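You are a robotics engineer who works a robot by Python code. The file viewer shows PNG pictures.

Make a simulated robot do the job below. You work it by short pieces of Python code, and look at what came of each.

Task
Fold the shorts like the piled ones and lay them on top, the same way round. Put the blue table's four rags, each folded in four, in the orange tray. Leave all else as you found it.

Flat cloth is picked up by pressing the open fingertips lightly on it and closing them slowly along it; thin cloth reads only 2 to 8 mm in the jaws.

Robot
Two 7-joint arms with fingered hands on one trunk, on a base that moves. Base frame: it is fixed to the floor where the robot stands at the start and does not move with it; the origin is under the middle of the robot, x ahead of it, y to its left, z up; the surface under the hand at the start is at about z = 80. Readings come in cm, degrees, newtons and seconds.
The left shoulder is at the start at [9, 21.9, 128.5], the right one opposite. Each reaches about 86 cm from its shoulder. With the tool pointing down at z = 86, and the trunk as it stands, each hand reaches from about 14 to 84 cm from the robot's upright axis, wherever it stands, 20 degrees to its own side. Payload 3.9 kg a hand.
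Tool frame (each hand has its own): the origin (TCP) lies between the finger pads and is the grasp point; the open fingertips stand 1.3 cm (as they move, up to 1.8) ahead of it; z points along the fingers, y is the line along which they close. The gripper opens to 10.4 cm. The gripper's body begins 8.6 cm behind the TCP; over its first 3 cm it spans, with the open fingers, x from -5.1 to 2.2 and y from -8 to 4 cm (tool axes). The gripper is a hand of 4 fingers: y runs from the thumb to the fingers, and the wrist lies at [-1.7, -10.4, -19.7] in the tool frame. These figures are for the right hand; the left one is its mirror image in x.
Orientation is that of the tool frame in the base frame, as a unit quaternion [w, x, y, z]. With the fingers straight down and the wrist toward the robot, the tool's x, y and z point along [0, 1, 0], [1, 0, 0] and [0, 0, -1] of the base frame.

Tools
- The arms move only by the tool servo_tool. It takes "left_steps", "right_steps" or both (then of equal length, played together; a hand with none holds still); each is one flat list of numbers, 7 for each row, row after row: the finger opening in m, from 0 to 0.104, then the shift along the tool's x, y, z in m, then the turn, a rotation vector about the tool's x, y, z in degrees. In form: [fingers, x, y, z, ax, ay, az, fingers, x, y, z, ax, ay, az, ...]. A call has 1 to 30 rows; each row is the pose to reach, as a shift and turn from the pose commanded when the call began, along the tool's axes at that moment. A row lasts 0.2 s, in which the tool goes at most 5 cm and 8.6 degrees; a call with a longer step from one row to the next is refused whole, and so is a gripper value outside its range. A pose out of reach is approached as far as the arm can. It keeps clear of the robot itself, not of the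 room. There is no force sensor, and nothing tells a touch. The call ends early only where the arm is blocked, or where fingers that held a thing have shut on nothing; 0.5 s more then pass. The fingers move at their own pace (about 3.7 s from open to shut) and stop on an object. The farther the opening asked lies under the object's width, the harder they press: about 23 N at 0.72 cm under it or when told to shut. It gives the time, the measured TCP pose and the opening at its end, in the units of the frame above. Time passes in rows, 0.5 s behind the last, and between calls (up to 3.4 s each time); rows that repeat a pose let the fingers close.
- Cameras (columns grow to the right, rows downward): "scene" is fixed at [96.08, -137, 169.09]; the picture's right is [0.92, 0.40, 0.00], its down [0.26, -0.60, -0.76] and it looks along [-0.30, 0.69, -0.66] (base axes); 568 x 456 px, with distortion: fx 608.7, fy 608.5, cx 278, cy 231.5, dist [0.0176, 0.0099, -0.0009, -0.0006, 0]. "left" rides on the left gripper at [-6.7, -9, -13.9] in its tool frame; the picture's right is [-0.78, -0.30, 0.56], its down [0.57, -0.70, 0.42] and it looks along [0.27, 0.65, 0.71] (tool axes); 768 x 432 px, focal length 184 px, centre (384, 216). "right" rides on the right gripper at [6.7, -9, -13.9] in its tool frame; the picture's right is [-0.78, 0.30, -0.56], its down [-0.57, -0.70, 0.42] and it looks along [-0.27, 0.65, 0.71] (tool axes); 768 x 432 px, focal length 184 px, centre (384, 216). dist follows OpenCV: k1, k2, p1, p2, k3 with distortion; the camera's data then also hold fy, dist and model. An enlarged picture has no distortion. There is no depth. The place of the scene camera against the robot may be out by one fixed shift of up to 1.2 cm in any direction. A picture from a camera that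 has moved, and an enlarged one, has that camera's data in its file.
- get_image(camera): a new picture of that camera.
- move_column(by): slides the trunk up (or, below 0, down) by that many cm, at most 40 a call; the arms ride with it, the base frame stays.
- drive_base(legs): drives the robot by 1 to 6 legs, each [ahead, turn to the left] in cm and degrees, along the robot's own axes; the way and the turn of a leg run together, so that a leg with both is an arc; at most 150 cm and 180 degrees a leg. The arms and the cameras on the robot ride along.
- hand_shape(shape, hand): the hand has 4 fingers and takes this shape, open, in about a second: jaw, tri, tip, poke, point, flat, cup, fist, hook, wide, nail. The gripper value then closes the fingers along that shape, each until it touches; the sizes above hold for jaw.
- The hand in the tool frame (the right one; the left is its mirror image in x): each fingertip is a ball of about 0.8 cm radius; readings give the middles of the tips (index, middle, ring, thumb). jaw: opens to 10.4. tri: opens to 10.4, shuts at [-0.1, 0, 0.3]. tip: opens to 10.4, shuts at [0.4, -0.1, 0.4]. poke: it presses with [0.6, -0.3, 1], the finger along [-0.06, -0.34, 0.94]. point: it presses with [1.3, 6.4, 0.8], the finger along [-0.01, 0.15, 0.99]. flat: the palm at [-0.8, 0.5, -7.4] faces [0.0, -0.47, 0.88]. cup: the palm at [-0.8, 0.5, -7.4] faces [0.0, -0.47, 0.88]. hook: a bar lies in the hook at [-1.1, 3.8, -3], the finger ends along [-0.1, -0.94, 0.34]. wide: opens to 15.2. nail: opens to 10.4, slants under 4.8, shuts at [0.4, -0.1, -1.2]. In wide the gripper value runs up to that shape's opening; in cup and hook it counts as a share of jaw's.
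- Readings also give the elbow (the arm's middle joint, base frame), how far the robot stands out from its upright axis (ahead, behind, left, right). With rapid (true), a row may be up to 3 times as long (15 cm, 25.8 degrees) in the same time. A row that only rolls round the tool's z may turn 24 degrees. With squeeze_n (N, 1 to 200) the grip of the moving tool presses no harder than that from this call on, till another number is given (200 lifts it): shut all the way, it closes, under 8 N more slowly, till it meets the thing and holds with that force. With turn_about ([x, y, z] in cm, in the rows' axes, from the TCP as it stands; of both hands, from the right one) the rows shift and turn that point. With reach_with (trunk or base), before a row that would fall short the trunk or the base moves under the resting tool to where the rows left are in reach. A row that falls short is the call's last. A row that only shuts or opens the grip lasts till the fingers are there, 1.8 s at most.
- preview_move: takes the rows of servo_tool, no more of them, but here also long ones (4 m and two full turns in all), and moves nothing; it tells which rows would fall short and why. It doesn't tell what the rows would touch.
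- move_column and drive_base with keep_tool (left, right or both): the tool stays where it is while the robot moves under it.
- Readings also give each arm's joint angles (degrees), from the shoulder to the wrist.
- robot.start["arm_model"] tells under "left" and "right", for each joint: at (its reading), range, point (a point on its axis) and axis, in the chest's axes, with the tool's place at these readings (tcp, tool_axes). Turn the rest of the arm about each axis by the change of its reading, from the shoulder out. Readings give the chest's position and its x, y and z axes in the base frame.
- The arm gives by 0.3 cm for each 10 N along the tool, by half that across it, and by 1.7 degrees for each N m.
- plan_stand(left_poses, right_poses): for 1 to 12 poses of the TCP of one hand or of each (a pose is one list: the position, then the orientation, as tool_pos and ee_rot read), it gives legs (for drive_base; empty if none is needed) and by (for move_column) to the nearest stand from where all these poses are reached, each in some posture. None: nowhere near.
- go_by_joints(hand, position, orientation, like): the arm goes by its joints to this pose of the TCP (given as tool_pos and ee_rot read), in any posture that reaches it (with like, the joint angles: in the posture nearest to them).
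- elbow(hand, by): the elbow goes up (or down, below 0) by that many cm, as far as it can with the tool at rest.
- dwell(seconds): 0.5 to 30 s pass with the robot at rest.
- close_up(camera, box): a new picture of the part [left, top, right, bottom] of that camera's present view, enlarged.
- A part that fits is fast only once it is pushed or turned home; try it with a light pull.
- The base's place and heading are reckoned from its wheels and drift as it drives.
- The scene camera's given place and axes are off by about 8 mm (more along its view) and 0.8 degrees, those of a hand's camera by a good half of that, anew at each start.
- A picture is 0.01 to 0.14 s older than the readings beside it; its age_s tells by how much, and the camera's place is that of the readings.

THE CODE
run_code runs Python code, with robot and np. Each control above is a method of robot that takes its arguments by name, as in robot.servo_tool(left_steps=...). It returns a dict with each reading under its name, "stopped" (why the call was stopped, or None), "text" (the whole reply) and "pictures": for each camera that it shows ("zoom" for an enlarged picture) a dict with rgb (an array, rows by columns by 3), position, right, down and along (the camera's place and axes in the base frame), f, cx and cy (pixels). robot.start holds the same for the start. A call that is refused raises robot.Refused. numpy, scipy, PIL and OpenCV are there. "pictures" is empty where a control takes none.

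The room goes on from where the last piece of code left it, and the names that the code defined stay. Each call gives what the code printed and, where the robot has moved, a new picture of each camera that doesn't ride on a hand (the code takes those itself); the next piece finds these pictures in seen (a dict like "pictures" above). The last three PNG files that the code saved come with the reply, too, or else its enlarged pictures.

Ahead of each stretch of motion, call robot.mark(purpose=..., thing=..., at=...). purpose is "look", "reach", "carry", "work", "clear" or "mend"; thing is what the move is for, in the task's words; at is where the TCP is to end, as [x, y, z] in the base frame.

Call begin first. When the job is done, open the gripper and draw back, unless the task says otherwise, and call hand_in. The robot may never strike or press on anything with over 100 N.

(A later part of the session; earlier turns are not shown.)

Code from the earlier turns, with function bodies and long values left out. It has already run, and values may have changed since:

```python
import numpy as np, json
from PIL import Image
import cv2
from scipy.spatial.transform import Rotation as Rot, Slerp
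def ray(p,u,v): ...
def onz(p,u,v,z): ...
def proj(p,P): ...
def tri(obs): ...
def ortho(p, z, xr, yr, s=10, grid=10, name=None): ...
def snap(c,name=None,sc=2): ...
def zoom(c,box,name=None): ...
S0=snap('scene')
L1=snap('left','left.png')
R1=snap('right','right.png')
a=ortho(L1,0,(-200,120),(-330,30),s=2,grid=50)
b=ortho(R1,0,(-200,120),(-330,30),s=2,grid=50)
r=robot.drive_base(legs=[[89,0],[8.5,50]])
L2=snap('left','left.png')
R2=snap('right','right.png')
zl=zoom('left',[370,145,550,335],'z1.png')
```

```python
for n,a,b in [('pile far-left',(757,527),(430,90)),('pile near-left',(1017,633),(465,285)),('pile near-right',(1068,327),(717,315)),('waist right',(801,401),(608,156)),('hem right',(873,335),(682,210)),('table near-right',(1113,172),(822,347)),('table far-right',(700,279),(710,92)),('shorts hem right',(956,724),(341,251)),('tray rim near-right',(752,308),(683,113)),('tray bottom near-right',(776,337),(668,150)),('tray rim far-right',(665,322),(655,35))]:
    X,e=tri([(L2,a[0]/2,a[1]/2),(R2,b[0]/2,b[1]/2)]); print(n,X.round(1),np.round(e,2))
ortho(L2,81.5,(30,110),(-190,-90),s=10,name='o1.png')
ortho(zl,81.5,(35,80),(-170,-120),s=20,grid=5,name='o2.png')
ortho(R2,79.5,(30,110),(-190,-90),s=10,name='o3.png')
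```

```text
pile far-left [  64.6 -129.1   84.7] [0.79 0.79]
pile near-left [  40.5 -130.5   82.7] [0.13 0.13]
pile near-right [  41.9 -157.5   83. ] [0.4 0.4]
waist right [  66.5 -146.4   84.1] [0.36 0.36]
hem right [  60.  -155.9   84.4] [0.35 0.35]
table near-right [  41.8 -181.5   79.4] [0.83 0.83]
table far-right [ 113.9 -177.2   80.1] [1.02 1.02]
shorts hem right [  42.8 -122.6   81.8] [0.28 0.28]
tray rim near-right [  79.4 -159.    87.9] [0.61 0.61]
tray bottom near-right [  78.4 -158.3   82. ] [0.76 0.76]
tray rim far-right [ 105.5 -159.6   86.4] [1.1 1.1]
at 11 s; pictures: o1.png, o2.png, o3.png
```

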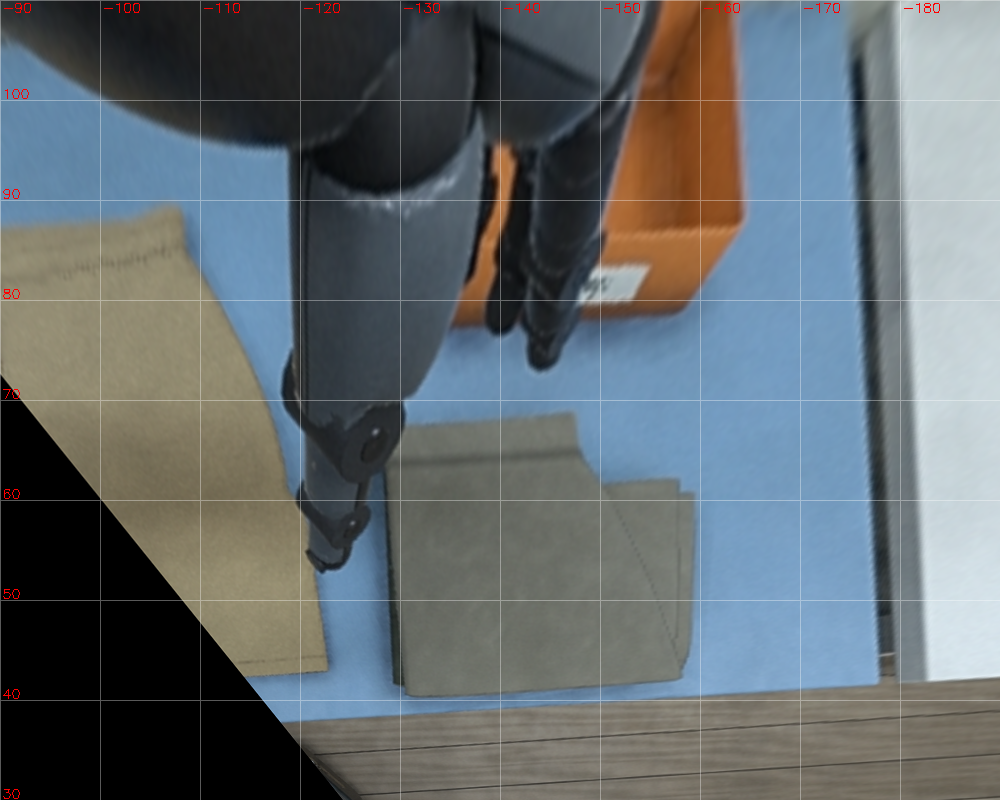

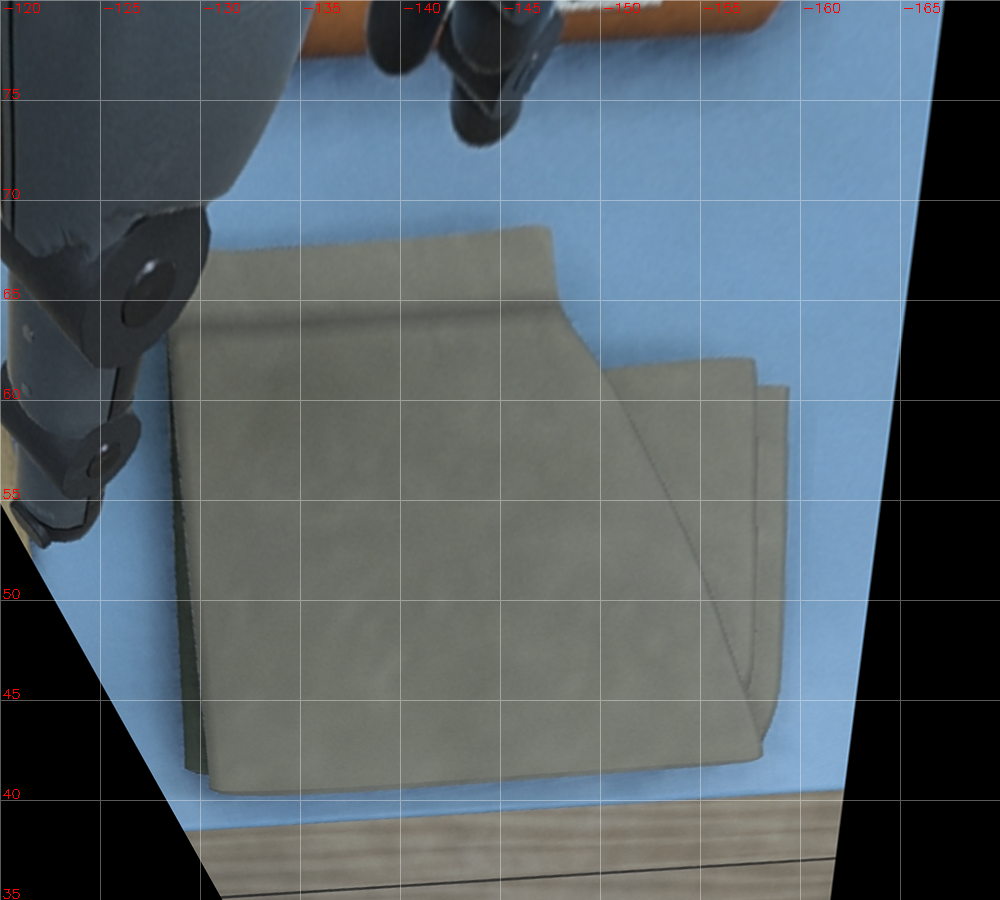

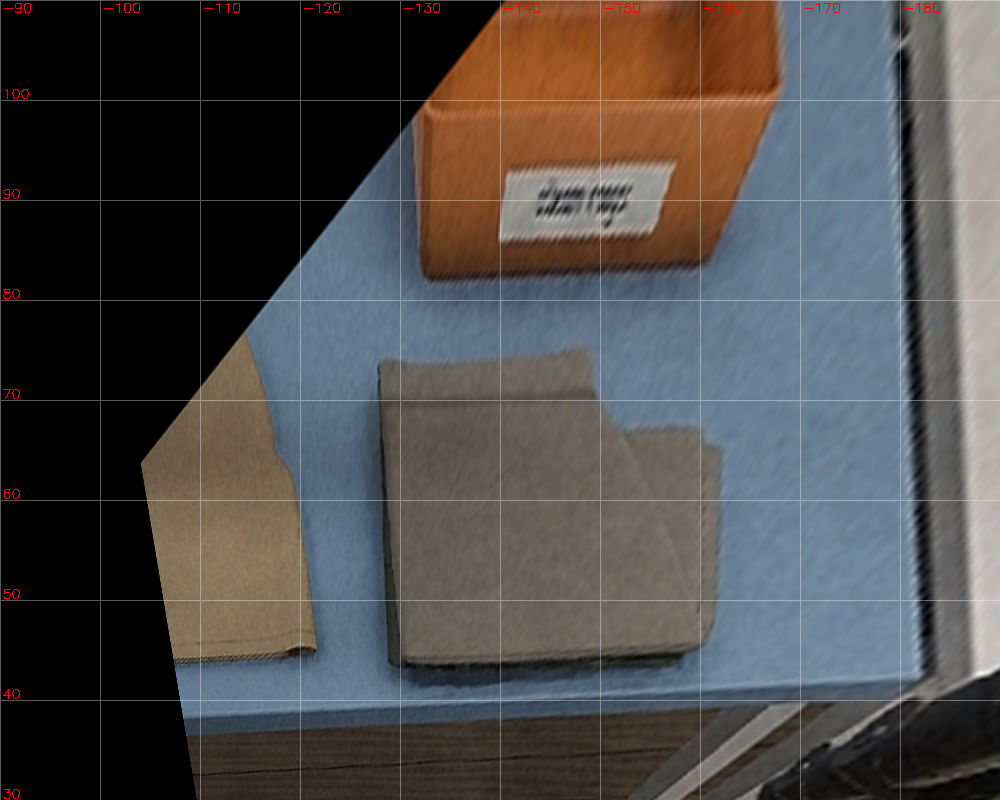

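```python
import time
from scipy.optimize import least_squares
AM=robot.start['arm_model']
def fk(h,q,full=False):
    m=AM[h]; R=np.eye(3); t=np.zeros(3); pts=[]; axs=[]
    for i in range(7):
        a=np.array(m['axis'][i]);a/=np.linalg.norm(a); p=np.array(m['point'][i])
        pts.append(R@p+t); axs.append(R@a)
        th=np.radians(q[i]-m['at'][i]); K=np.array([[0,-a[2],a[1]],[a[2],0,-a[0]],[-a[1],a[0],0]])
        Ri=np.eye(3)+np.sin(th)*K+(1-np.cos(th))*K@K
        t=R@(p-Ri@p)+t; R=R@Ri
    P=R@np.array(m['tcp'])+t; Q=R@np.array(m['tool_axes']).T
    return (P,Q,np.array(pts),np.array(axs)) if full else (P,Q)
def q2R(q): return Rot.from_quat([q[1],q[2],q[3],q[0]]).as_matrix()
def R2q(R):
    q=Rot.from_matrix(R).as_quat(); return [float(q[3]),float(q[0]),float(q[1]),float(q[2])]
def Rz(a): return Rot.from_euler('z',a,degrees=True).as_matrix()
RD=np.array([[0,1,0],[1,0,0],[0,0,-1.]]).T
def ori(yaw,pitch=0,roll=0):
    # yaw: heading of tool y ; pitch: fingers swing toward tool +y ; roll: fingers swing toward tool +x
    return Rz(yaw)@RD@Rot.from_euler('x',-pitch,degrees=True).as_matrix()@Rot.from_euler('y',roll,degrees=True).as_matrix()
def ik(h,P,Q,q0,it=60,marg=3):
    lo=np.array(AM[h]['range'])[:,0]+marg; hi=np.array(AM[h]['range'])[:,1]-marg
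    q=np.clip(np.array(q0,float),lo,hi); mid=(lo+hi)/2; rg=(hi-lo)/2
    for k in range(it):
        p,R,pts,ax=fk(h,q,True)
        e=np.r_[P-p,20*Rot.from_matrix(Q@R.T).as_rotvec()]
        J=np.vstack([np.cross(ax,p-pts).T,20*ax.T])
        if np.linalg.norm(e)<0.02 and k>8: break
        W=np.ones(7)
        for _ in range(2):
            Jw=J*W; Ji=Jw.T@np.linalg.inv(Jw@Jw.T+1.0*np.eye(6))
            g=-0.15*((q-mid)/rg)**5*(k<it-10)*W
            dq=Ji@e+(np.eye(7)-Ji@Jw)@g
            bad=((q<=lo)&(dq<0))|((q>=hi)&(dq>0))
            if not bad.any(): break
            W[bad]=0
        dq=np.degrees(dq); dq*=min(1,20/max(np.abs(dq).max(),1e-9)); q=np.clip(q+dq,lo,hi)
    p,R=fk(h,q); e=np.r_[P-p,20*Rot.from_matrix(Q@R.T).as_rotvec()]
    return q,np.linalg.norm(e)
def tochest(st,P,Q):
    x,y,hd,z=st; R=Rz(hd); return R.T@(np.array(P,float)-[x,y,z]),R.T@Q
rng=np.random.default_rng(0)
def allik(h,P,Q,n=15):
    rgs=np.array(AM[h]['range']); out=[]
    for i in range(n):
        q,e=ik(h,P,Q,rng.uniform(rgs[:,0],rgs[:,1]))
        if e<0.2: out.append(q)
    return out
for h in ['left','right']:
    P,Q=fk(h,r[h+'_joint angles']); C=np.array(r['chest axes']).T
    print(C@P+r['chest position'],r[h+'_tool_pos'])
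    for q in allik(h,np.array([50,20 if h=='left' else -20,-38.]),ori(0)):
        print(h,q.round(0),fk(h,q,True)[2][3].round(0))
```

```text
[  49.32993081 -131.33225509  103.85088357] [49.39, -131.33, 103.83]
left [  77.   75. -120.  124.   11.  -47.  111.] [26. 46.  3.]
left [  16.   62.  -32.  115. -147.   62. -131.] [ 16.  47. -14.]
left [  17.   62.  -33.  115. -147.   62. -131.] [ 16.  47. -13.]
[  11.30772361 -141.11889204  103.43775957] [11.25, -141.19, 103.39]
right [ 36.  73. -74. 125.  15. -57.  86.] [ 20. -48.  -7.]
right [ -7.  -5. -11. 118. -10. -75.   6.] [  7. -19. -29.]
right [  76.   75. -119.  124.   11.  -47.  111.] [ 26. -46.   3.]
right [  17.   62.  -33.  115. -147.   62. -131.] [ 16. -47. -13.]
right [ -7.  -3. -12. 118.  -9. -76.   7.] [  7. -20. -29.]
at 11 s; pictures: none, as the robot has not moved
```

```python
def segd(a,b,c,d,n=8):
    t=np.linspace(0,1,n)[:,None]; A=a+(b-a)*t; B=c+(d-c)*t
    return np.min(np.linalg.norm(A[:,None]-B[None],axis=-1))
def caps(h,q):
    P,Q,pts,_=fk(h,q,True); s=1 if h=='right' else -1
    return [(pts[1],pts[3],6),(pts[3],pts[5],5.5),(pts[5],P+Q@[-1*s,-2,-9],5),(P+Q@[-1*s,-2,-9],P,3),(P+Q@[6.7*s,-9,-13.9],P+Q@[5*s,-9,-15],2.5)]
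def clear2(ql,qr):
    A=caps('left',ql);B=caps('right',qr)
    return min(segd(a,b,c,d)-r1-r2 for a,b,r1 in A for c,d,r2 in B)
def clearT(h,q):
    A=caps(h,q)[1:]
    return min(segd(a,b,np.array([0,0,5.]),np.array([0,0,-70.]),12)-r1-11 for a,b,r1 in A)
def marg(h,q):
    rg=np.array(AM[h]['range']); return np.min(np.minimum(q-rg[:,0],rg[:,1]-q))
def path_ik(h,st,poses,q0):
    out=[];q=q0
    for P,Q in poses:
        q,e=ik(h,*tochest(st,P,Q),q,it=40)
        if e>0.3: return None
        out.append(q)
    return out
def foldpath(a,b,hh,n=5):
    return [np.array(a)+(np.array(b)-a)*t+[0,0,hh*np.sin(np.pi*t)] for t in np.linspace(0,1,n)]
far=foldpath([84,-68,81],[85.5,-108,82],12); near=foldpath([44,-61,81],[46.5,-120,82],14)
seeds=[[74.8,42.1,-65.5,89.3,-128.9,75.3,-115.3],[36,73,-74,125,15,-57,86],[30,20,-30,90,0,-40,20]]
t0=time.time();res=[]
for st in [(16,-95,0,120),(18,-92,-10,122),(20,-92,-10,127),(18,-88,-20,124),(20,-95,0,124),(15,-92,-15,120)]:
    Ls=[];Rs=[]
    for yaw,roll in [(-90,0),(-90,25),(-60,10),(0,0)]:
        for si,s in enumerate(seeds):
            o=path_ik('left',st,[(p,ori(yaw,0,roll)) for p in far],s)
            if o: Ls.append((yaw,roll,si,o))
    for yaw,roll in [(90,0),(90,20),(60,0),(0,0)]:
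        for si,s in enumerate(seeds):
            o=path_ik('right',st,[(p,ori(yaw,0,roll)) for p in near],s)
            if o: Rs.append((yaw,roll,si,o))
    print(st)
    for l in Ls: print('  L',l[:3],round(min(marg('left',q) for q in l[3])),round(min(q[3] for q in l[3])))
    for l in Rs: print('  R',l[:3],round(min(marg('right',q) for q in l[3])),round(min(clearT('right',q) for q in l[3]),1),[round(min(clear2(a,b) for a,b in zip(m[3],l[3])),1) for m in Ls])
print(time.time()-t0)
```

```text
(16, -95, 0, 120)
  L (-90, 25, 0) 3 25
  L (-90, 25, 1) 19 27
  L (-90, 25, 2) 30 47
  L (-60, 10, 1) 10 13
  L (-60, 10, 2) 25 40
  L (0, 0, 0) 4 6
  L (0, 0, 1) 19 36
  L (0, 0, 2) 12 29
  R (90, 20, 1) 3 14.6 [np.float64(9.6), np.float64(9.8), np.float64(7.4), np.float64(10.0), np.float64(5.9), np.float64(5.3), np.float64(4.4), np.float64(-3.7)]
  R (90, 20, 2) 3 11.7 [np.float64(9.6), np.float64(9.8), np.float64(7.4), np.float64(10.0), np.float64(5.9), np.float64(5.3), np.float64(4.4), np.float64(-3.7)]
(18, -92, -10, 122)
  L (-90, 25, 0) 3 47
  L (-90, 25, 1) 30 50
  L (-90, 25, 2) 43 66
  L (-60, 10, 1) 4 64
  L (-60, 10, 2) 39 60
  L (0, 0, 0) 34 38
  L (0, 0, 1) 34 55
  L (0, 0, 2) 23 49
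  R (90, 20, 1) 7 12.6 [np.float64(13.2), np.float64(12.6), np.float64(10.9), np.float64(12.9), np.float64(9.0), np.float64(7.7), np.float64(6.9), np.float64(-2.5)]
  R (90, 20, 2) 4 8.6 [np.float64(13.2), np.float64(12.6), np.float64(10.9), np.float64(12.9), np.float64(9.0), np.float64(7.7), np.float64(6.9), np.float64(-2.5)]
(20, -92, -10, 127)
  L (-90, 25, 0) 5 44
  L (-90, 25, 1) 32 47
  L (-90, 25, 2) 41 63
  L (-60, 10, 1) 19 60
  L (-60, 10, 2) 37 57
  L (0, 0, 0) 30 35
  L (0, 0, 1) 31 51
  L (0, 0, 2) 20 44
  R (90, 0, 1) 3 5.8 [np.float64(15.3), np.float64(14.8), np.float64(13.4), np.float64(15.1), np.float64(12.1), np.float64(12.7), np.float64(11.2), np.float64(-1.1)]
  R (90, 20, 1) 4 10.8 [np.float64(14.2), np.float64(13.0), np.float64(11.9), np.float64(13.2), np.float64(10.1), np.float64(8.4), np.float64(7.4), np.float64(-1.3)]
  R (90, 20, 2) 3 6.7 [np.float64(14.2), np.float64(13.0), np.float64(11.9), np.float64(13.2), np.float64(10.1), np.float64(8.4), np.float64(7.4), np.float64(-1.3)]
  R (60, 0, 0) 3 1.9 [np.float64(12.7), np.float64(12.1), np.float64(12.0), np.float64(12.5), np.float64(11.1), np.float64(12.1), np.float64(12.0), np.float64(-0.8)]
(18, -88, -20, 124)
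  L (-90, 0, 2) 24 26
  L (-90, 25, 0) 3 51
  L (-90, 25, 1) 35 52
  L (-90, 25, 2) 36 70
  L (-60, 10, 1) 20 67
  L (-60, 10, 2) 38 64
  L (0, 0, 0) 32 43
  L (0, 0, 1) 33 58
  L (0, 0, 2) 27 51
  R (90, 0, 1) 3 7.0 [np.float64(9.3), np.float64(13.8), np.float64(13.2), np.float64(13.0), np.float64(13.4), np.float64(11.7), np.float64(13.2), np.float64(12.7), np.float64(-0.5)]
  R (90, 0, 2) 3 3.9 [np.float64(9.3), np.float64(13.8), np.float64(13.2), np.float64(13.0), np.float64(13.4), np.float64(11.7), np.float64(13.2), np.float64(12.7), np.float64(-0.5)]
  R (90, 20, 1) 4 11.6 [np.float64(11.4), np.float64(15.0), np.float64(13.9), np.float64(13.2), np.float64(13.2), np.float64(11.2), np.float64(9.1), np.float64(8.4), np.float64(-0.8)]
  R (90, 20, 2) 3 8.3 [np.float64(11.4), np.float64(15.0), np.float64(13.9), np.float64(13.2), np.float64(13.2), np.float64(11.2), np.float64(9.1), np.float64(8.4), np.float64(-0.7)]
  R (60, 0, 0) 3 4.8 [np.float64(9.2), np.float64(11.2), np.float64(10.5), np.float64(10.6), np.float64(10.9), np.float64(10.3), np.float64(10.5), np.float64(10.5), np.float64(-0.3)]
  R (60, 0, 1) 3 -2.4 [np.float64(9.2), np.float64(11.2), np.float64(10.6), np.float64(10.6), np.float64(10.9), np.float64(10.4), np.float64(10.5), np.float64(10.6), np.float64(-0.3)]
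  R (60, 0, 2) 3 -2.8 [np.float64(9.2), np.float64(11.2), np.float64(10.6), np.float64(10.6), np.float64(10.9), np.float64(10.4), np.float64(10.5), np.float64(10.6), np.float64(-0.3)]
(20, -95, 0, 124)
  L (-90, 25, 0) 4 38
  L (-90, 25, 1) 29 42
  L (-90, 25, 2) 35 58
  L (-60, 10, 1) 3 56
  L (-60, 10, 2) 29 53
  L (0, 0, 0) 21 29
  L (0, 0, 1) 23 47
  L (0, 0, 2) 15 41
(15, -92, -15, 120)
  L (-90, 25, 0) 3 48
  L (-90, 25, 1) 35 49
  L (-90, 25, 2) 45 67
  L (-60, 10, 1) 5 52
  L (-60, 10, 2) 45 62
  L (0, 0, 0) 38 40
  L (0, 0, 1) 39 58
  L (0, 0, 2) 29 52
  R (90, 0, 1) 3 10.6 [np.float64(12.2), np.float64(11.1), np.float64(9.0), np.float64(12.4), np.float64(7.9), np.float64(10.8), np.float64(9.8), np.float64(-3.2)]
  R (90, 0, 2) 3 8.3 [np.float64(12.2), np.float64(11.1), np.float64(9.0), np.float64(12.4), np.float64(7.9), np.float64(10.8), np.float64(9.8), np.float64(-3.2)]
3.308819532394409
at 11 s; pictures: none, as the robot has not moved
```

```python
LOG=[]
def snap(c,name=None,sc=2):
    rr=robot.get_image(camera=c); p=rr['pictures'][c]; p['cam']=c
    global ST
    if 'left_tool_pos' in rr: ST=rr
    LOG.append(p)
    if name: Image.fromarray(p['rgb']).resize((p['rgb'].shape[1]*sc,p['rgb'].shape[0]*sc),Image.LANCZOS).save(name)
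    return p
robot.mark(purpose='reach',thing='shorts',at=[76,-108,104])
r=robot.drive_base(legs=[[4,20],[10,10.5]]); ST=r
print(r['text'])
L3=snap('left','left.png');R3=snap('right','right.png')
print(robot.get_image(camera='scene').keys())
```

```text
clock: 13.8
left_tool_pos: [76.37, -108.11, 103.65]
left_ee_rot: [-0.003, 0.773, 0.635, 0.0]
left_finger_gap: 10.36
left_shape: jaw
left_fingertips: [[-1.26, 5.99, 0.28], [1.14, 6.01, 0.36], [3.54, 5.98, 0.03], [0.03, -6.0, 0.06]]
left_joint angles: [74.9, 42.1, -65.6, 89.3, -128.8, 75.3, -115.3]
left_elbow: [58.09, -71.21, 125.7]
right_tool_pos: [48.25, -135.66, 103.34]
right_ee_rot: [-0.005, 0.777, 0.63, -0.001]
right_finger_gap: 10.4
right_shape: jaw
right_fingertips: [[1.25, 5.89, 0.29], [-1.11, 6.03, 0.35], [-3.48, 6.05, 0.05], [0.04, -5.92, 0.12]]
right_joint angles: [4.7, 146.5, -46.2, 144.1, -17.4, -10.1, 143.9]
right_elbow: [16.02, -137.01, 150.11]
trunk travel left (down, up): [-72.3, 21.7]
robot x, y, heading: [16.9, -96.24, -11.5]
stands out: [69.0, 24.0, 40.0, 48.0]
chest position: [16.64, -96.3, 127.06]
chest axes: [[0.9794, -0.2019, -0.0017], [0.2019, 0.9794, 0.0], [0.0016, -0.0004, 1.0]]
dict_keys(['stopped', 'text', 'taken', 'pictures'])
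at 14 s; pictures: scene, left.png, right.png
```

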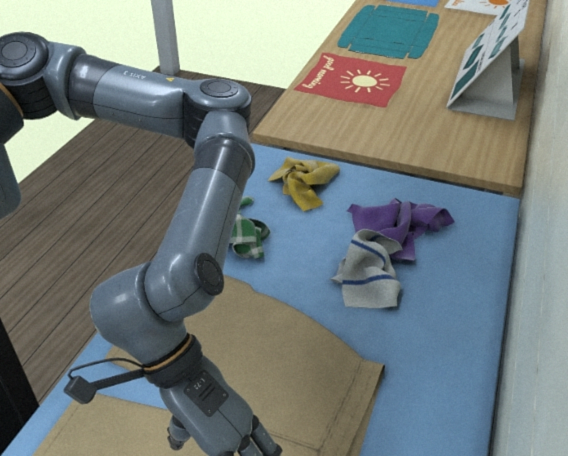

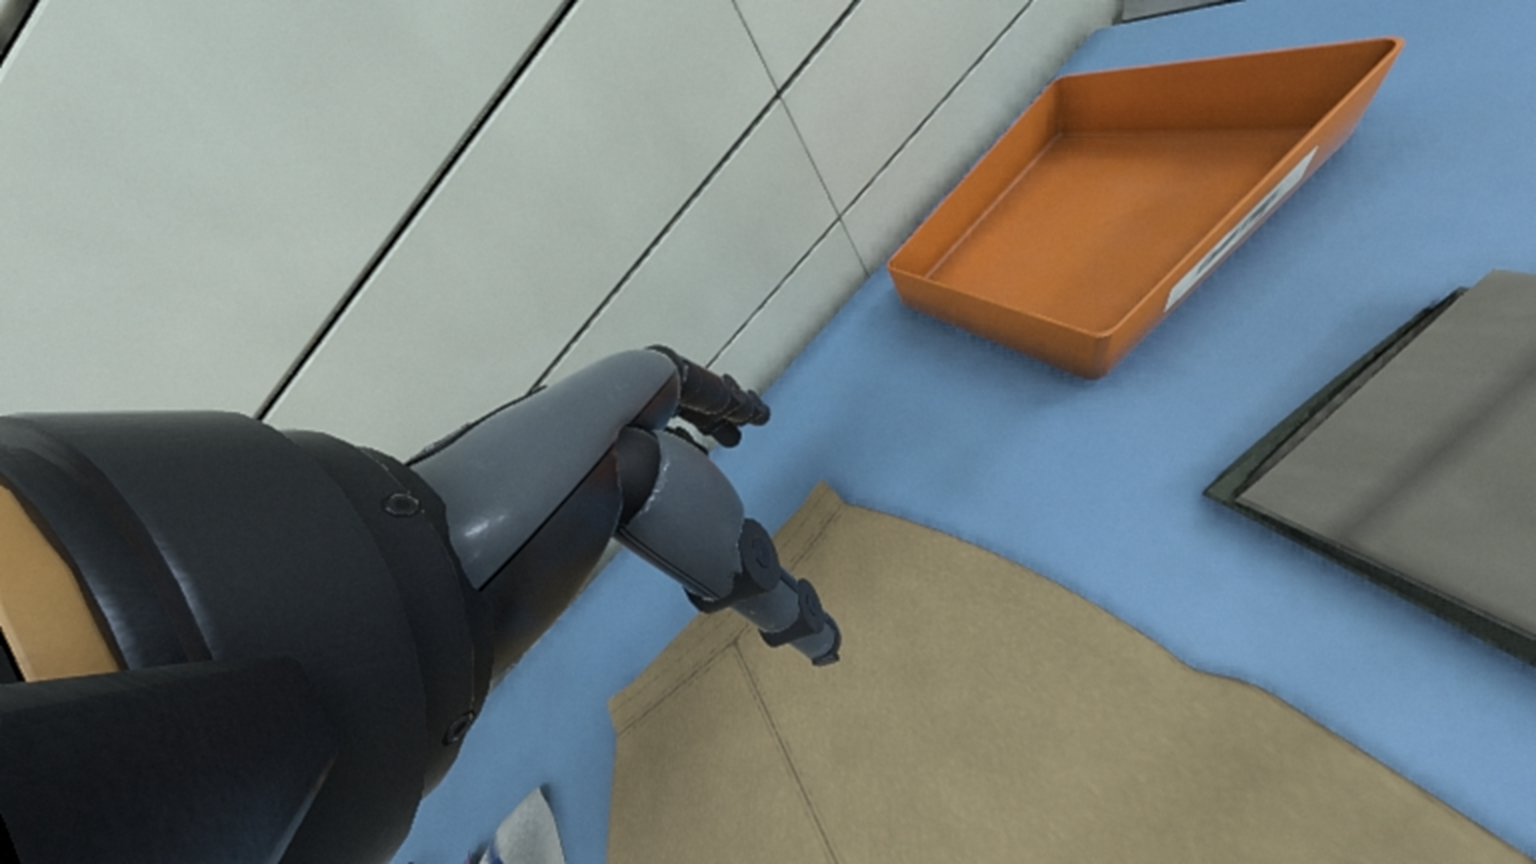

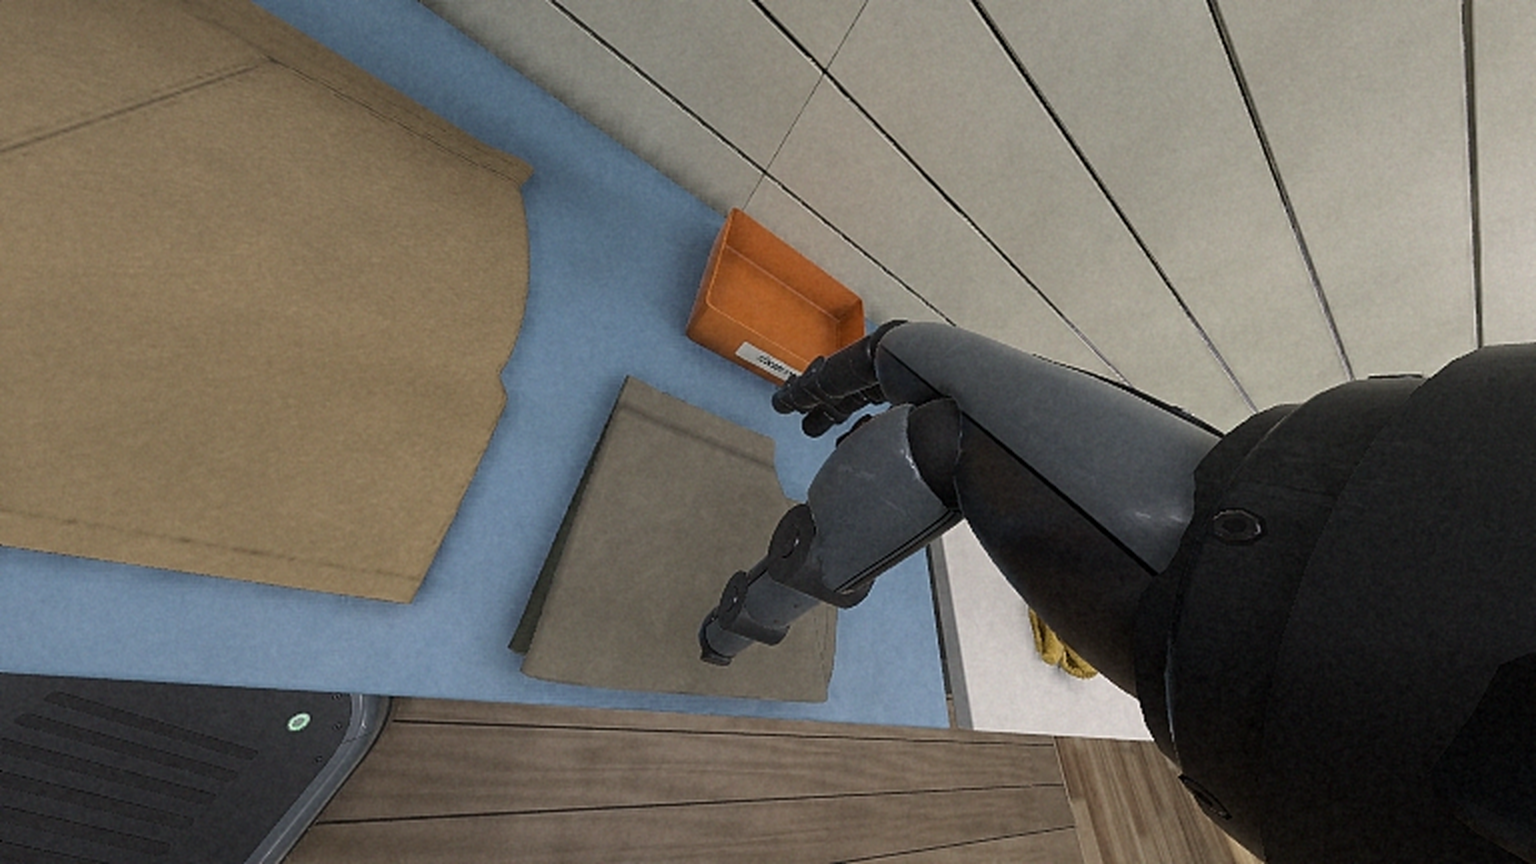

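```python
S3=snap('scene')
def tips(st,h):
    return np.array(st[h+'_tool_pos'])+np.array(st[h+'_fingertips'])@q2R(st[h+'_ee_rot']).T
im=cv2.resize(S3['rgb'],None,fx=2,fy=2,interpolation=cv2.INTER_CUBIC)
for P in list(tips(ST,'left'))+[ST['left_elbow'],L3['position']]:
    u,v=proj(S3,P); print(np.round(P,1),u,v); cv2.circle(im,(int(u*2),int(v*2)),4,(255,0,0),1)
Image.fromarray(im).save('scene.png')
for n,a,b in [('waist right',(824,480),(534,168)),('waist mid',(736,641),(270,61)),('tray rim near-left',(1103,338),(708,305)),('tray rim far-left',(888,263),(735,207)),('tray rim far-right',(1057,78),(863,300)),('tray bot near-left',(1095,379),(686,335)),('pile far-left',(1236,501),(628,376)),('waist right pile',(1494,270),(774,438)),('wall x',(841,215),(765,173)),('wall x2',(779,95),(823,71))]:
    X,e=tri([(L3,a[0]/2,a[1]/2),(R3,b[0]/2,b[1]/2)]); print(n,X.round(1),np.round(e,2))
print(tri([(L3,736/2,641/2),(S0,642/2,897/2)]),tri([(L3,609/2,701/2),(S0,769/2,730/2)]))
a=ortho(L3,80.3,(30,112),(-170,-55),s=6);b=ortho(R3,80.3,(30,112),(-170,-55),s=6)
Image.fromarray(np.hstack([a,b])).save('o1.png')
z=zoom('left',[590,125,768,300],'z1.png')
```

```text
[  82.  -110.5  103.3] 255.30859474077022 510.78226871736734
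[  82.5 -108.2  103.3] 268.34793280101684 493.06271489231466
[  82.9 -105.8  103.6] 280.44263694710077 474.1352381807167
[  70.5 -106.9  103.6] 179.04411558781095 442.2777070842552
[ 58.1 -71.2 125.7] 215.01042513105176 112.37203590395667
[  66.4 -113.1  117.6] 93.82498826041567 404.5642210541456
waist right [  88.1 -108.3   83.4] [0.07 0.07]
waist mid [ 81.7 -89.4  82.2] [0.43 0.43]
tray rim near-left [  78.4 -132.1   87.1] [0.43 0.43]
tray rim far-left [ 100.4 -130.7   88.2] [0.37 0.37]
tray rim far-right [ 103.9 -158.8   86.7] [0.71 0.71]
tray bot near-left [  78.4 -132.    80.9] [0.23 0.23]
pile far-left [  66.8 -127.8   82.6] [0.18 0.18]
waist right pile [  67.9 -146.8   82.7] [0.34 0.34]
wall x [ 110.3 -132.7   90.9] [0.46 0.46]
wall x2 [ 110.3 -132.5  105.4] [0.66 0.66]
(array([ 82.5437806 , -88.61960037,  80.5915842 ]), [0.13416537845093335, 0.13416537845093102]) (array([ 87.29756144, -69.62727935,  81.65914604]), [0.2032141198574141, 0.20321411985742752])
at 14 s; pictures: scene.png, o1.png, z1.png
```

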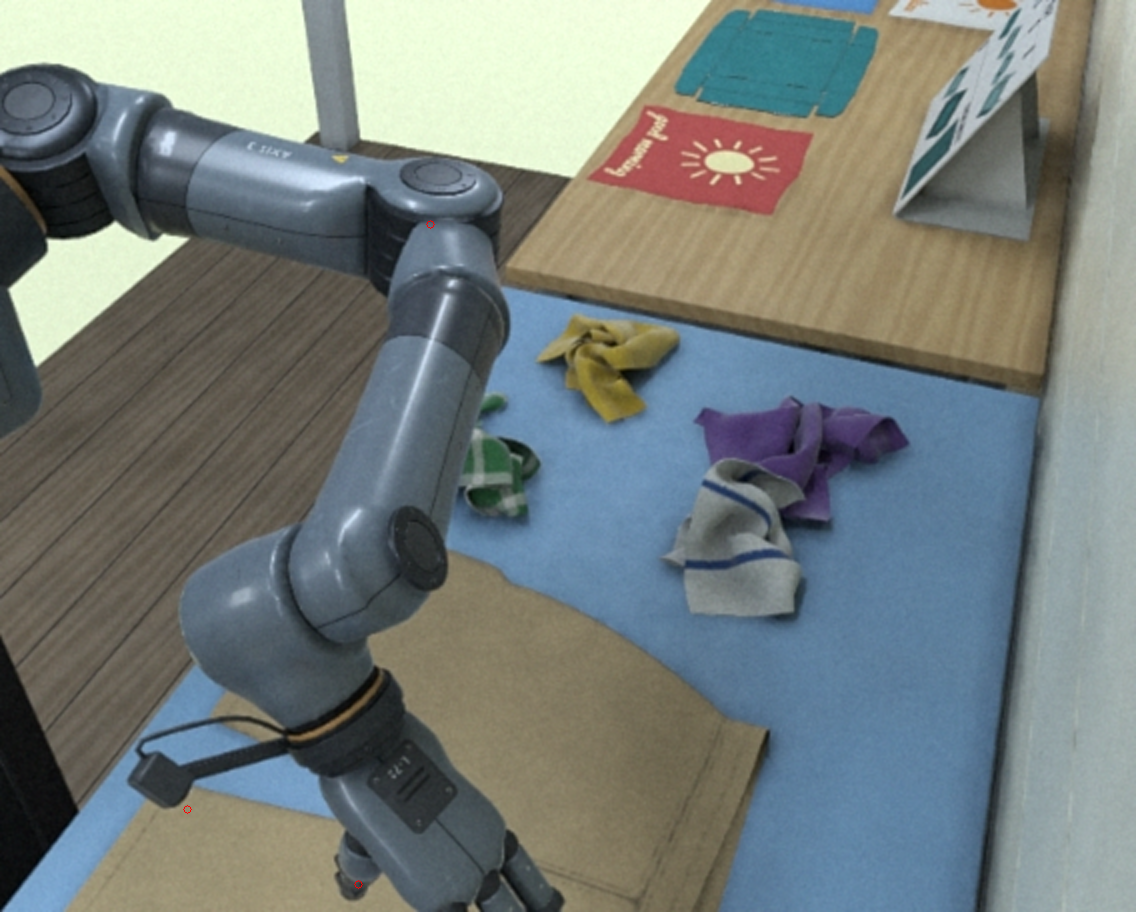

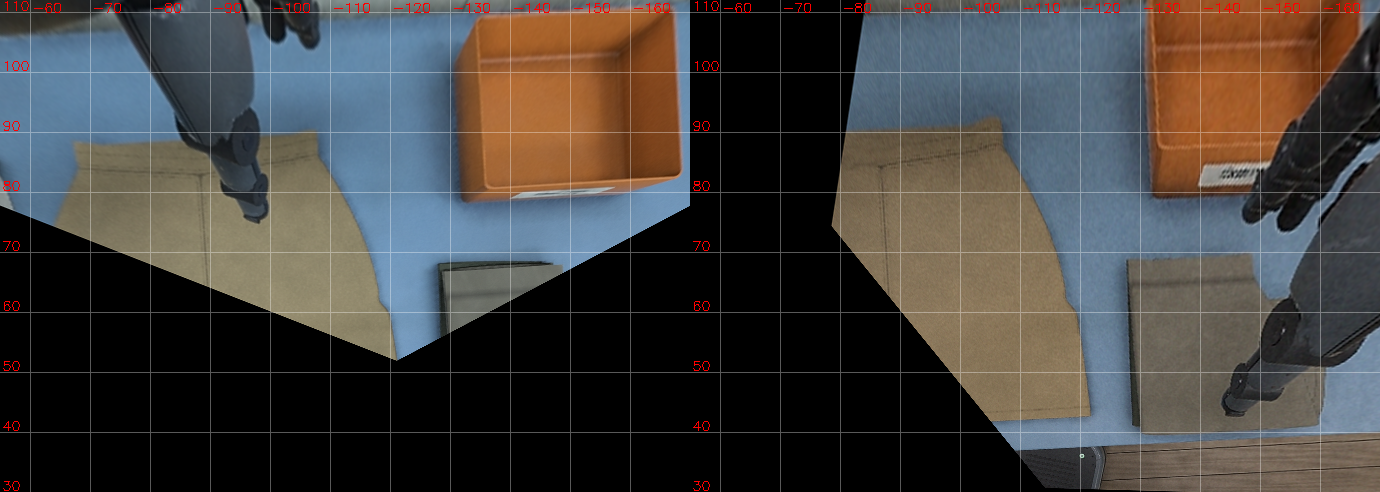

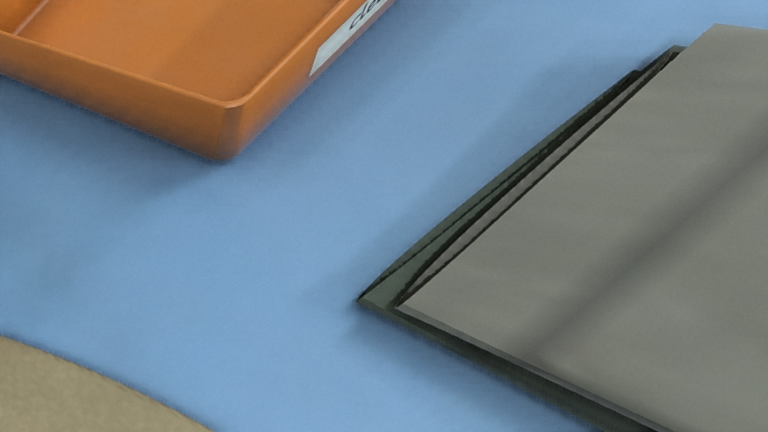

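```python
st=(16.64,-96.3,-11.65,121)
far=foldpath([85,-69,81],[86.5,-108,82],12); near=foldpath([43.5,-61,81],[46,-121,82],14)
for yaw,roll in [(-88,20),(-88,10)]:
  for s in seeds:
    o=path_ik('left',st,[(p,ori(yaw,0,roll)) for p in far],s)
    if o: print('L',yaw,roll,o[0].round(0),o[-1].round(0),fk('left',o[0],True)[2][3].round(0),fk('left',o[-1],True)[2][3].round(0))
for yaw,pitch,roll in [(92,0,0),(92,0,10),(92,0,20),(92,10,10),(75,0,10),(75,0,0)]:
  for s in seeds[1:]:
    o=path_ik('right',st,[(p,ori(yaw,pitch,roll)) for p in near],s)
    if o: print('R',yaw,pitch,roll,o[0].round(0),o[-1].round(0),fk('right',o[0],True)[2][3].round(0),fk('right',o[-1],True)[2][3].round(0))
print(ori(92,0,20))
```

```text
L -88 20 [  86.   60. -137.   58. -159.  -44. -136.] [  98.   13. -144.   46. -150.  -23. -104.] [32. 40.  4.] [38. 17.  3.]
L -88 20 [  71.   71. -124.   66.   15.   39.   33.] [  75.   30. -107.   48.  -27.   23.   90.] [27. 45.  0.] [37. 28. -5.]
L -88 20 [ 32.  66. -40.  74. 110. -51. -91.] [ 57.  28. -62.  66.  71. -40. -42.] [21. 47. -9.] [ 34.  29. -12.]
L -88 10 [  69.   64. -123.   51.    7.   52.   49.] [  72.   22. -100.   30.  -30.   41.   92.] [29. 43. -2.] [36. 24. -8.]
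L -88 10 [ 38.  59. -39.  62. 107. -64. -88.] [ 60.  21. -55.  51.  82. -50. -52.] [ 24.  44. -10.] [ 35.  25. -12.]
R 92 10 10 [ 77. -20. -99.  70.  84. -22.   2.] [ 50.  82. -80. 120. 130. -51. -81.] [30. -4. -9.] [ 21. -48.  -1.]
R 92 10 10 [ 55. -20. -87.  69.  66. -39.  -7.] [ 26.  77. -52. 120. 118. -60. -74.] [ 26.  -7. -17.] [ 17. -49.  -6.]
[[-0.93912019 -0.0348995  -0.34181179]
 [-0.0327948   0.99939083 -0.01193633]
 [ 0.34202014  0.         -0.93969262]]
at 14 s; pictures: none, as the robot has not moved
```

```python
for z in [116,121,126]:
  st=(16.64,-96.3,-11.65,z)
  for yaw,pitch,roll in [(92,0,0),(105,0,0),(115,0,0),(92,0,10),(105,5,0),(92,5,5)]:
    P,Q=tochest(st,[44.5,-61.5,81],ori(yaw,pitch,roll))
    qs=[ik('right',P,Q,s,marg=1) for s in [[77,-20,-99,70,84,-22,2],[55,-20,-87,69,66,-39,-7],[90,-10,-110,70,120,-22,-30]]]
    print(z,yaw,pitch,roll,[(q.round(0).tolist(),round(e,1)) for q,e in qs[:2]])
```

```text
116 92 0 0 [([89.0, -20.0, -95.0, 77.0, 70.0, -34.0, 21.0], np.float64(0.0)), ([69.0, -21.0, -87.0, 76.0, 57.0, -48.0, 10.0], np.float64(0.0))]
116 105 0 0 [([86.0, -22.0, -90.0, 72.0, 86.0, -38.0, -9.0], np.float64(0.0)), ([78.0, -22.0, -87.0, 71.0, 78.0, -44.0, -10.0], np.float64(0.0))]
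116 115 0 0 [([84.0, -22.0, -87.0, 69.0, 94.0, -43.0, -26.0], np.float64(0.7)), ([90.0, -22.0, -89.0, 68.0, 101.0, -39.0, -27.0], np.float64(0.7))]
116 92 0 10 [([84.0, -21.0, -90.0, 71.0, 86.0, -38.0, 5.0], np.float64(0.0)), ([72.0, -22.0, -84.0, 70.0, 75.0, -47.0, 2.0], np.float64(0.0))]
116 105 5 0 [([84.0, -19.0, -91.0, 75.0, 85.0, -33.0, -9.0], np.float64(0.0)), ([68.0, -20.0, -84.0, 74.0, 71.0, -45.0, -13.0], np.float64(0.0))]
116 92 5 5 [([86.0, -17.0, -95.0, 78.0, 74.0, -29.0, 16.0], np.float64(0.0)), ([65.0, -18.0, -86.0, 77.0, 61.0, -45.0, 6.0], np.float64(0.0))]
121 92 0 0 [([71.0, -22.0, -96.0, 71.0, 60.0, -38.0, 13.0], np.float64(0.3)), ([71.0, -22.0, -96.0, 71.0, 60.0, -38.0, 13.0], np.float64(0.3))]
121 105 0 0 [([64.0, -22.0, -88.0, 67.0, 68.0, -46.0, -13.0], np.float64(2.7)), ([82.0, -22.0, -98.0, 68.0, 85.0, -32.0, -8.0], np.float64(2.7))]
121 115 0 0 [([66.0, -22.0, -86.0, 64.0, 75.0, -48.0, -27.0], np.float64(4.3)), ([86.0, -22.0, -98.0, 66.0, 99.0, -33.0, -25.0], np.float64(4.0))]
121 92 0 10 [([66.0, -22.0, -89.0, 66.0, 71.0, -43.0, 0.0], np.float64(1.7)), ([79.0, -22.0, -97.0, 67.0, 85.0, -33.0, 4.0], np.float64(1.7))]
121 105 5 0 [([71.0, -22.0, -92.0, 68.0, 79.0, -36.0, -16.0], np.float64(0.1)), ([71.0, -22.0, -92.0, 68.0, 79.0, -36.0, -16.0], np.float64(0.1))]
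121 92 5 5 [([77.0, -21.0, -99.0, 71.0, 72.0, -28.0, 10.0], np.float64(0.0)), ([60.0, -21.0, -89.0, 70.0, 61.0, -41.0, 1.0], np.float64(0.0))]
126 92 0 0 [([51.0, -22.0, -92.0, 63.0, 51.0, -44.0, -0.0], np.float64(4.2)), ([70.0, -22.0, -105.0, 65.0, 64.0, -31.0, 14.0], np.float64(4.3))]
126 105 0 0 [([55.0, -22.0, -91.0, 60.0, 65.0, -45.0, -19.0], np.float64(6.2)), ([74.0, -22.0, -104.0, 63.0, 83.0, -31.0, -10.0], np.float64(6.3))]
126 115 0 0 [([58.0, -22.0, -91.0, 59.0, 75.0, -45.0, -32.0], np.float64(6.4)), ([74.0, -22.0, -102.0, 61.0, 92.0, -34.0, -27.0], np.float64(7.1))]
126 92 0 10 [([55.0, -22.0, -90.0, 58.0, 67.0, -43.0, -5.0], np.float64(5.9)), ([70.0, -22.0, -102.0, 60.0, 82.0, -32.0, 2.0], np.float64(5.8))]
126 105 5 0 [([49.0, -22.0, -86.0, 61.0, 62.0, -44.0, -25.0], np.float64(4.1)), ([68.0, -22.0, -101.0, 62.0, 82.0, -30.0, -18.0], np.float64(4.1))]
126 92 5 5 [([53.0, -22.0, -92.0, 63.0, 60.0, -37.0, -5.0], np.float64(1.1)), ([63.0, -22.0, -99.0, 64.0, 67.0, -29.0, 2.0], np.float64(1.1))]
at 14 s; pictures: none, as the robot has not moved
```

```python
from scipy.interpolate import PchipInterpolator, CubicSpline
CMD={}
def sync(r=None,hands=('left','right')):
    global ST
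    if r is not None: ST=r
    for h in hands:
        g=CMD[h][2] if h in CMD else 10.4
        CMD[h]=[np.array(ST[h+'_tool_pos'],float),q2R(ST[h+'_ee_rot']),g]
sync(ST)
def stand():
    C=np.array(ST['chest axes']); return (ST['chest position'][0],ST['chest position'][1],np.degrees(np.arctan2(C[0][1],C[0][0])),ST['chest position'][2])
def plan(W,v=4.0,w=7.5,ease=True,nmin=1,gv=None):
    # W: {hand:[(P,R,g),...]} same count; v cm/row (scalar or per segment)
    hs=list(W); n=len(W[hs[0]]); vs=np.broadcast_to(np.array(v,float),(n,))
    K={}
    for h in hs:
        P=[CMD[h][0]];R=[CMD[h][1]];G=[CMD[h][2]]
        for p,r_,g in W[h]:
            P.append(P[-1] if p is None else np.array(p,float));R.append(R[-1] if r_ is None else r_);G.append(G[-1] if g is None else g)
        K[h]=(np.array(P),Rot.from_matrix(np.array(R)),np.array(G,float))
    dt=[]
    for i in range(n):
        d=0.3
        for h in hs:
            P,R,G=K[h]; d=max(d,np.linalg.norm(P[i+1]-P[i])/vs[i],np.degrees((R[i].inv()*R[i+1]).magnitude())/w)
            if gv: d=max(d,abs(G[i+1]-G[i])/gv)
        dt.append(d)
    T=np.r_[0,np.cumsum(dt)]
    N=max(nmin,int(np.ceil(T[-1]+(2 if ease and T[-1]>2 else 0))))
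    while True:
        sp=np.ones(N)
        if ease and N>4: sp[0]=sp[-1]=0.35; sp[1]=sp[-2]=0.75
        ts=np.minimum(np.cumsum(sp)/sp.sum()*T[-1],T[-1]); out={}; ok=True
        for h in hs:
            P,R,G=K[h]
            Ps=PchipInterpolator(T,P)(ts); Rs=Slerp(T,R)(ts); Gs=np.interp(ts,T,G)
            dP=np.linalg.norm(np.diff(np.vstack([P[0],Ps]),axis=0),axis=1)
            Ra=Rot.concatenate([R[0],Rs]); dR=np.degrees((Ra[:-1].inv()*Ra[1:]).magnitude())
            if dP.max()>4.9 or dR.max()>8.2: ok=False
            out[h]=[(Ps[i],Rs[i].as_matrix(),Gs[i]) for i in range(N)]
        if ok: return out
        N+=1
def rows(h,seq):
    P0,R0_,_=CMD[h]; o=[]
    for P,R,g in seq:
        o+=[float(np.clip(g,0,GMAX[h]))/100]+list(R0_.T@(P-P0)/100)+list(Rot.from_matrix(R0_.T@R).as_rotvec(degrees=True))
    return [round(float(x),5) for x in o]
GMAX={'left':10.4,'right':10.4}
def show(hs=('left','right')):
    for h in hs:
        e=np.array(ST[h+'_tool_pos'])-CMD[h][0]
        print(h,ST[h+'_tool_pos'],'err',e.round(2),'rot %.1f'%np.degrees(Rot.from_matrix(CMD[h][1].T@q2R(ST[h+'_ee_rot'])).magnitude()),'gap',ST[h+'_finger_gap'],'q',np.round(ST[h+'_joint angles']).astype(int).tolist(),'tipz',tips(ST,h)[:,2].round(2))
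def play(out,quiet=False,**kw):
    global ST
    N=len(next(iter(out.values()))); k=int(np.ceil(N/30)); m=int(np.ceil(N/k))
    for a in range(0,N,m):
        args={h+'_steps':rows(h,out[h][a:a+m]) for h in out}
        r=robot.servo_tool(**args,**kw); ST=r
        for h in out: CMD[h]=list(out[h][a:a+m][-1])
        if r['stopped']:
            print('STOPPED',r['stopped']); print(r['text'][:600]); sync(r,list(out)); show(list(out)); raise RuntimeError('stopped')
    if not quiet: show(list(out))
    return r
def prev(out):
    N=len(next(iter(out.values()))); idx=np.unique(np.linspace(0,N-1,min(N,30)).round().astype(int))
    r=robot.preview_move(**{h+'_steps':rows(h,[out[h][i] for i in idx]) for h in out}); print(r['text'][:900]); return r
def mv(left=None,right=None,v=4.0,w=7.5,ease=True,nmin=1,gv=None,quiet=False,**kw):
    W={}
    if left: W['left']=left
    if right: W['right']=right
    return play(plan(W,v,w,ease,nmin,gv),quiet,**kw)
def jpath(h,q1,st=None,n=9):
    st=st or stand(); q0=np.array(ST[h+'_joint angles'])
    for t in np.linspace(0,1,n):
        q=q0+(q1-q0)*t; P,Q,pts,_=fk(h,q,True); print((Rz(st[2])@P+[st[0],st[1],st[3]]).round(0),(Rz(st[2])@pts[3]+[st[0],st[1],st[3]]).round(0),Q[:,2].round(1))
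st=(16.64,-96.3,-11.65,115)
ol=path_ik('left',st,[(p,ori(-88,0,10)) for p in far],[38,59,-39,62,107,-64,-88])
ol2=path_ik('left',st,[(p,ori(-88,0,15)) for p in far],[71,71,-124,66,15,39,33])
orr=path_ik('right',st,[(p,ori(92,0,0)) for p in near],[89,-20,-95,77,70,-34,21])
for a,b,c in zip(ol,ol2,orr): print(a.round(0),b.round(0),c.round(0),round(clear2(a,c),1),round(clear2(b,c),1),round(clearT('right',c),1))
ql,e=ik('left',*tochest(st,[84,-68,92],ori(-88,0,15)),ol[0]);print(ql,e);jpath('left',ql)
qr,e=ik('right',*tochest(st,[45,-70,90],ori(92,0,0)),orr[0]);print(qr,e);jpath('right',qr)
```

```text
Traceback (most recent call last):
  File "code15", line 81, in <module>
    for a,b,c in zip(ol,ol2,orr): print(a.round(0),b.round(0),c.round(0),round(clear2(a,c),1),round(clear2(b,c),1),round(clearT('right',c),1))
                 ~~~^^^^^^^^^^^^
TypeError: 'NoneType' object is not iterable
at 14 s; pictures: none, as the robot has not moved
```

```python
def path_ik(h,st,poses,q0,mg=1):
    out=[];q=q0
    for P,Q in poses:
        q,e=ik(h,*tochest(st,P,Q),q,it=60,marg=mg)
        if e>0.3: print('fail',h,np.round(P),q.round(0),round(e,1))
        out.append(q)
    return out
ol=path_ik('left',st,[(p,ori(-88,0,15)) for p in far],[38,59,-39,62,107,-64,-88])
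ol2=path_ik('left',st,[(p,ori(-88,0,15)) for p in far],[71,71,-124,66,15,39,33])
orr=path_ik('right',st,[(p,ori(92,0,0)) for p in near],[89,-20,-95,77,70,-34,21])
for a,b,c in zip(ol,ol2,orr): print(a.round(0),b.round(0),c.round(0),round(clear2(a,c),1),round(clear2(b,c),1),round(clearT('right',c),1))
ql,e=ik('left',*tochest(st,[84,-68,92],ori(-88,0,15)),ol[0]);print(ql,e);jpath('left',ql)
qr,e=ik('right',*tochest(st,[45,-70,90],ori(92,0,0)),orr[0]);print(qr,e);jpath('right',qr)
```

```text
fail right [  45. -106.   92.] [   5.   -2.  -21.  143.   54. -114.  -36.] 8.7
[ 33.  67. -33.  76. 106. -62. -83.] [  73.   75. -116.   64.   -3.   47.   52.] [ 88. -20. -93.  78.  68. -36.  22.] 2.4 6.2 12.5
[ 41.  68. -35.  89. 100. -63. -62.] [  83.   77. -110.   75.  -21.   44.   75.] [ 91.  15. -86. 120.  67. -44.  28.] 6.9 7.8 10.4
[ 51.  60. -40.  92.  92. -63. -49.] [  88.   70. -105.   75.  -32.   42.   92.] [ 78.  45. -74. 143.  78. -52.  12.] 14.3 14.8 8.8
[ 56.  48. -48.  86.  82. -59. -41.] [  86.   55. -103.   68.  -37.   37.  101.] [   5.   -2.  -21.  143.   54. -114.  -36.] 23.1 23.1 6.9
[ 60.  29. -56.  68.  75. -51. -41.] [  79.   34. -100.   48.  -38.   34.  101.] [ -7.  42.  -7. 137.  79. -97. -59.] 30.0 30.0 24.1
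[ 33.69652974  76.20080908 -25.20743109  84.80059584 110.04148563
 -69.66086357 -74.69333683] 0.0018474704295927962
[  76. -108.  104.] [ 58. -71. 126.] [-0.  0. -1.]
[  71. -115.  109.] [ 57. -68. 124.] [-0.3 -0.6 -0.8]
[  72. -117.  121.] [ 56. -66. 123.] [-0.2 -1.  -0.2]
[  82. -110.  133.] [ 55. -63. 122.] [ 0.1 -0.9  0.4]
[ 94. -97. 137.] [ 53. -60. 122.] [ 0.6 -0.4  0.7]
[102. -81. 131.] [ 51. -58. 122.] [0.9 0.1 0.5]
[102. -69. 119.] [ 49. -56. 122.] [ 0.9  0.5 -0.1]
[ 95. -66. 108.] [ 47. -54. 122.] [ 0.6  0.4 -0.7]
[ 84. -68. 104.] [ 45. -52. 123.] [ 0.3  0.1 -1. ]
[ 92.47615848   2.85025071 -85.74019165 105.8675493   69.29180135
 -43.34202558  25.28273686] 0.0011438692796463723
[  48. -136.  103.] [  16. -137.  150.] [-0.  0. -1.]
[  55. -135.  106.] [  14. -143.  144.] [ 0.2  0.2 -1. ]
[  62. -132.  107.] [  16. -147.  136.] [ 0.3  0.3 -0.9]
[  67. -125.  107.] [  22. -149.  129.] [ 0.2  0.4 -0.9]
[  71. -115.  107.] [  29. -147.  124.] [ 0.2  0.5 -0.9]
[  71. -101.  108.] [  38. -142.  122.] [ 0.   0.5 -0.9]
[ 66. -87. 108.] [  45. -135.  122.] [-0.1  0.4 -0.9]
[ 57. -76. 106.] [  49. -125.  125.] [-0.1  0.2 -1. ]
[ 45. -70. 102.] [  50. -115.  127.] [-0.  0. -1.]
at 14 s; pictures: none, as the robot has not moved
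```

```python
o=plan({'left':[([84,-68,104],ori(-88,0,15),5)]}); r=prev(o); print(r.keys())
o=plan({'right':[([52,-105,104],ori(40,0,0),7),([46,-72,103],ori(92,0,0),5)]}); r=prev(o)
ql2,e=ik('left',*tochest(st,[84,-68,92],ori(-88,0,15)),ol2[0]);print(ql2,e);jpath('left',ql2)
```

```text
left hand would fall short: row 6, 7, 8, 9, 10, 11, 12, 13 (row 6: joint 7 at its end (1 is at the shoulder); short by 1.0 cm and 2.0 degrees; another posture of the arm reaches the last pose; with reach_with the robot looks for a place from which the rows are in reach)
left fingertips at the last pose, as now bent (base frame): [[83.0, -73.9, 103.5], [85.3, -73.9, 104.0], [87.5, -73.9, 105.0], [83.7, -62.0, 104.0]]
dict_keys(['stopped', 'text', 'left hand would fall short', 'left fingertips at the last pose, as now bent (base frame)', 'pictures'])
right hand would fall short: row 2, 3, 4, 5, 6, 7, 8, 9, 10, 11, 12, 13, 14, 15, 16, 17, 18, 19 (row 2: joint 2, 4 at its end (1 is at the shoulder); short by 1.1 cm and 1.0 degrees; another posture of the arm reaches the last pose; with reach_with the robot looks for a place from which the rows are in reach)
right fingertips at the last pose, as now bent (base frame): [[44.4, -66.1, 102.6], [46.7, -65.9, 102.5], [49.1, -65.9, 102.9], [46.0, -78.0, 102.9]]
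[  79.54284854   86.69745278 -107.52314998   70.96477281  -20.0614784
   54.85823911   66.81268004] 0.003721915620860055
[  76. -108.  104.] [ 58. -71. 126.] [-0.  0. -1.]
[  76. -105.  102.] [ 58. -69. 127.] [-0.1 -0.3 -1. ]
[  77. -102.  101.] [ 57. -66. 128.] [-0.1 -0.5 -0.8]
[ 79. -98. 100.] [ 56. -64. 129.] [ 0.2 -0.7 -0.7]
[ 81. -93. 100.] [ 55. -62. 130.] [ 0.4 -0.6 -0.7]
[ 83. -87. 101.] [ 53. -60. 131.] [ 0.6 -0.4 -0.7]
[ 84. -80. 101.] [ 51. -57. 132.] [ 0.6 -0.1 -0.8]
[ 84. -74. 102.] [ 49. -56. 133.] [ 0.5  0.1 -0.9]
[ 84. -68. 104.] [ 47. -54. 133.] [ 0.3  0.1 -1. ]
at 14 s; pictures: scene
```

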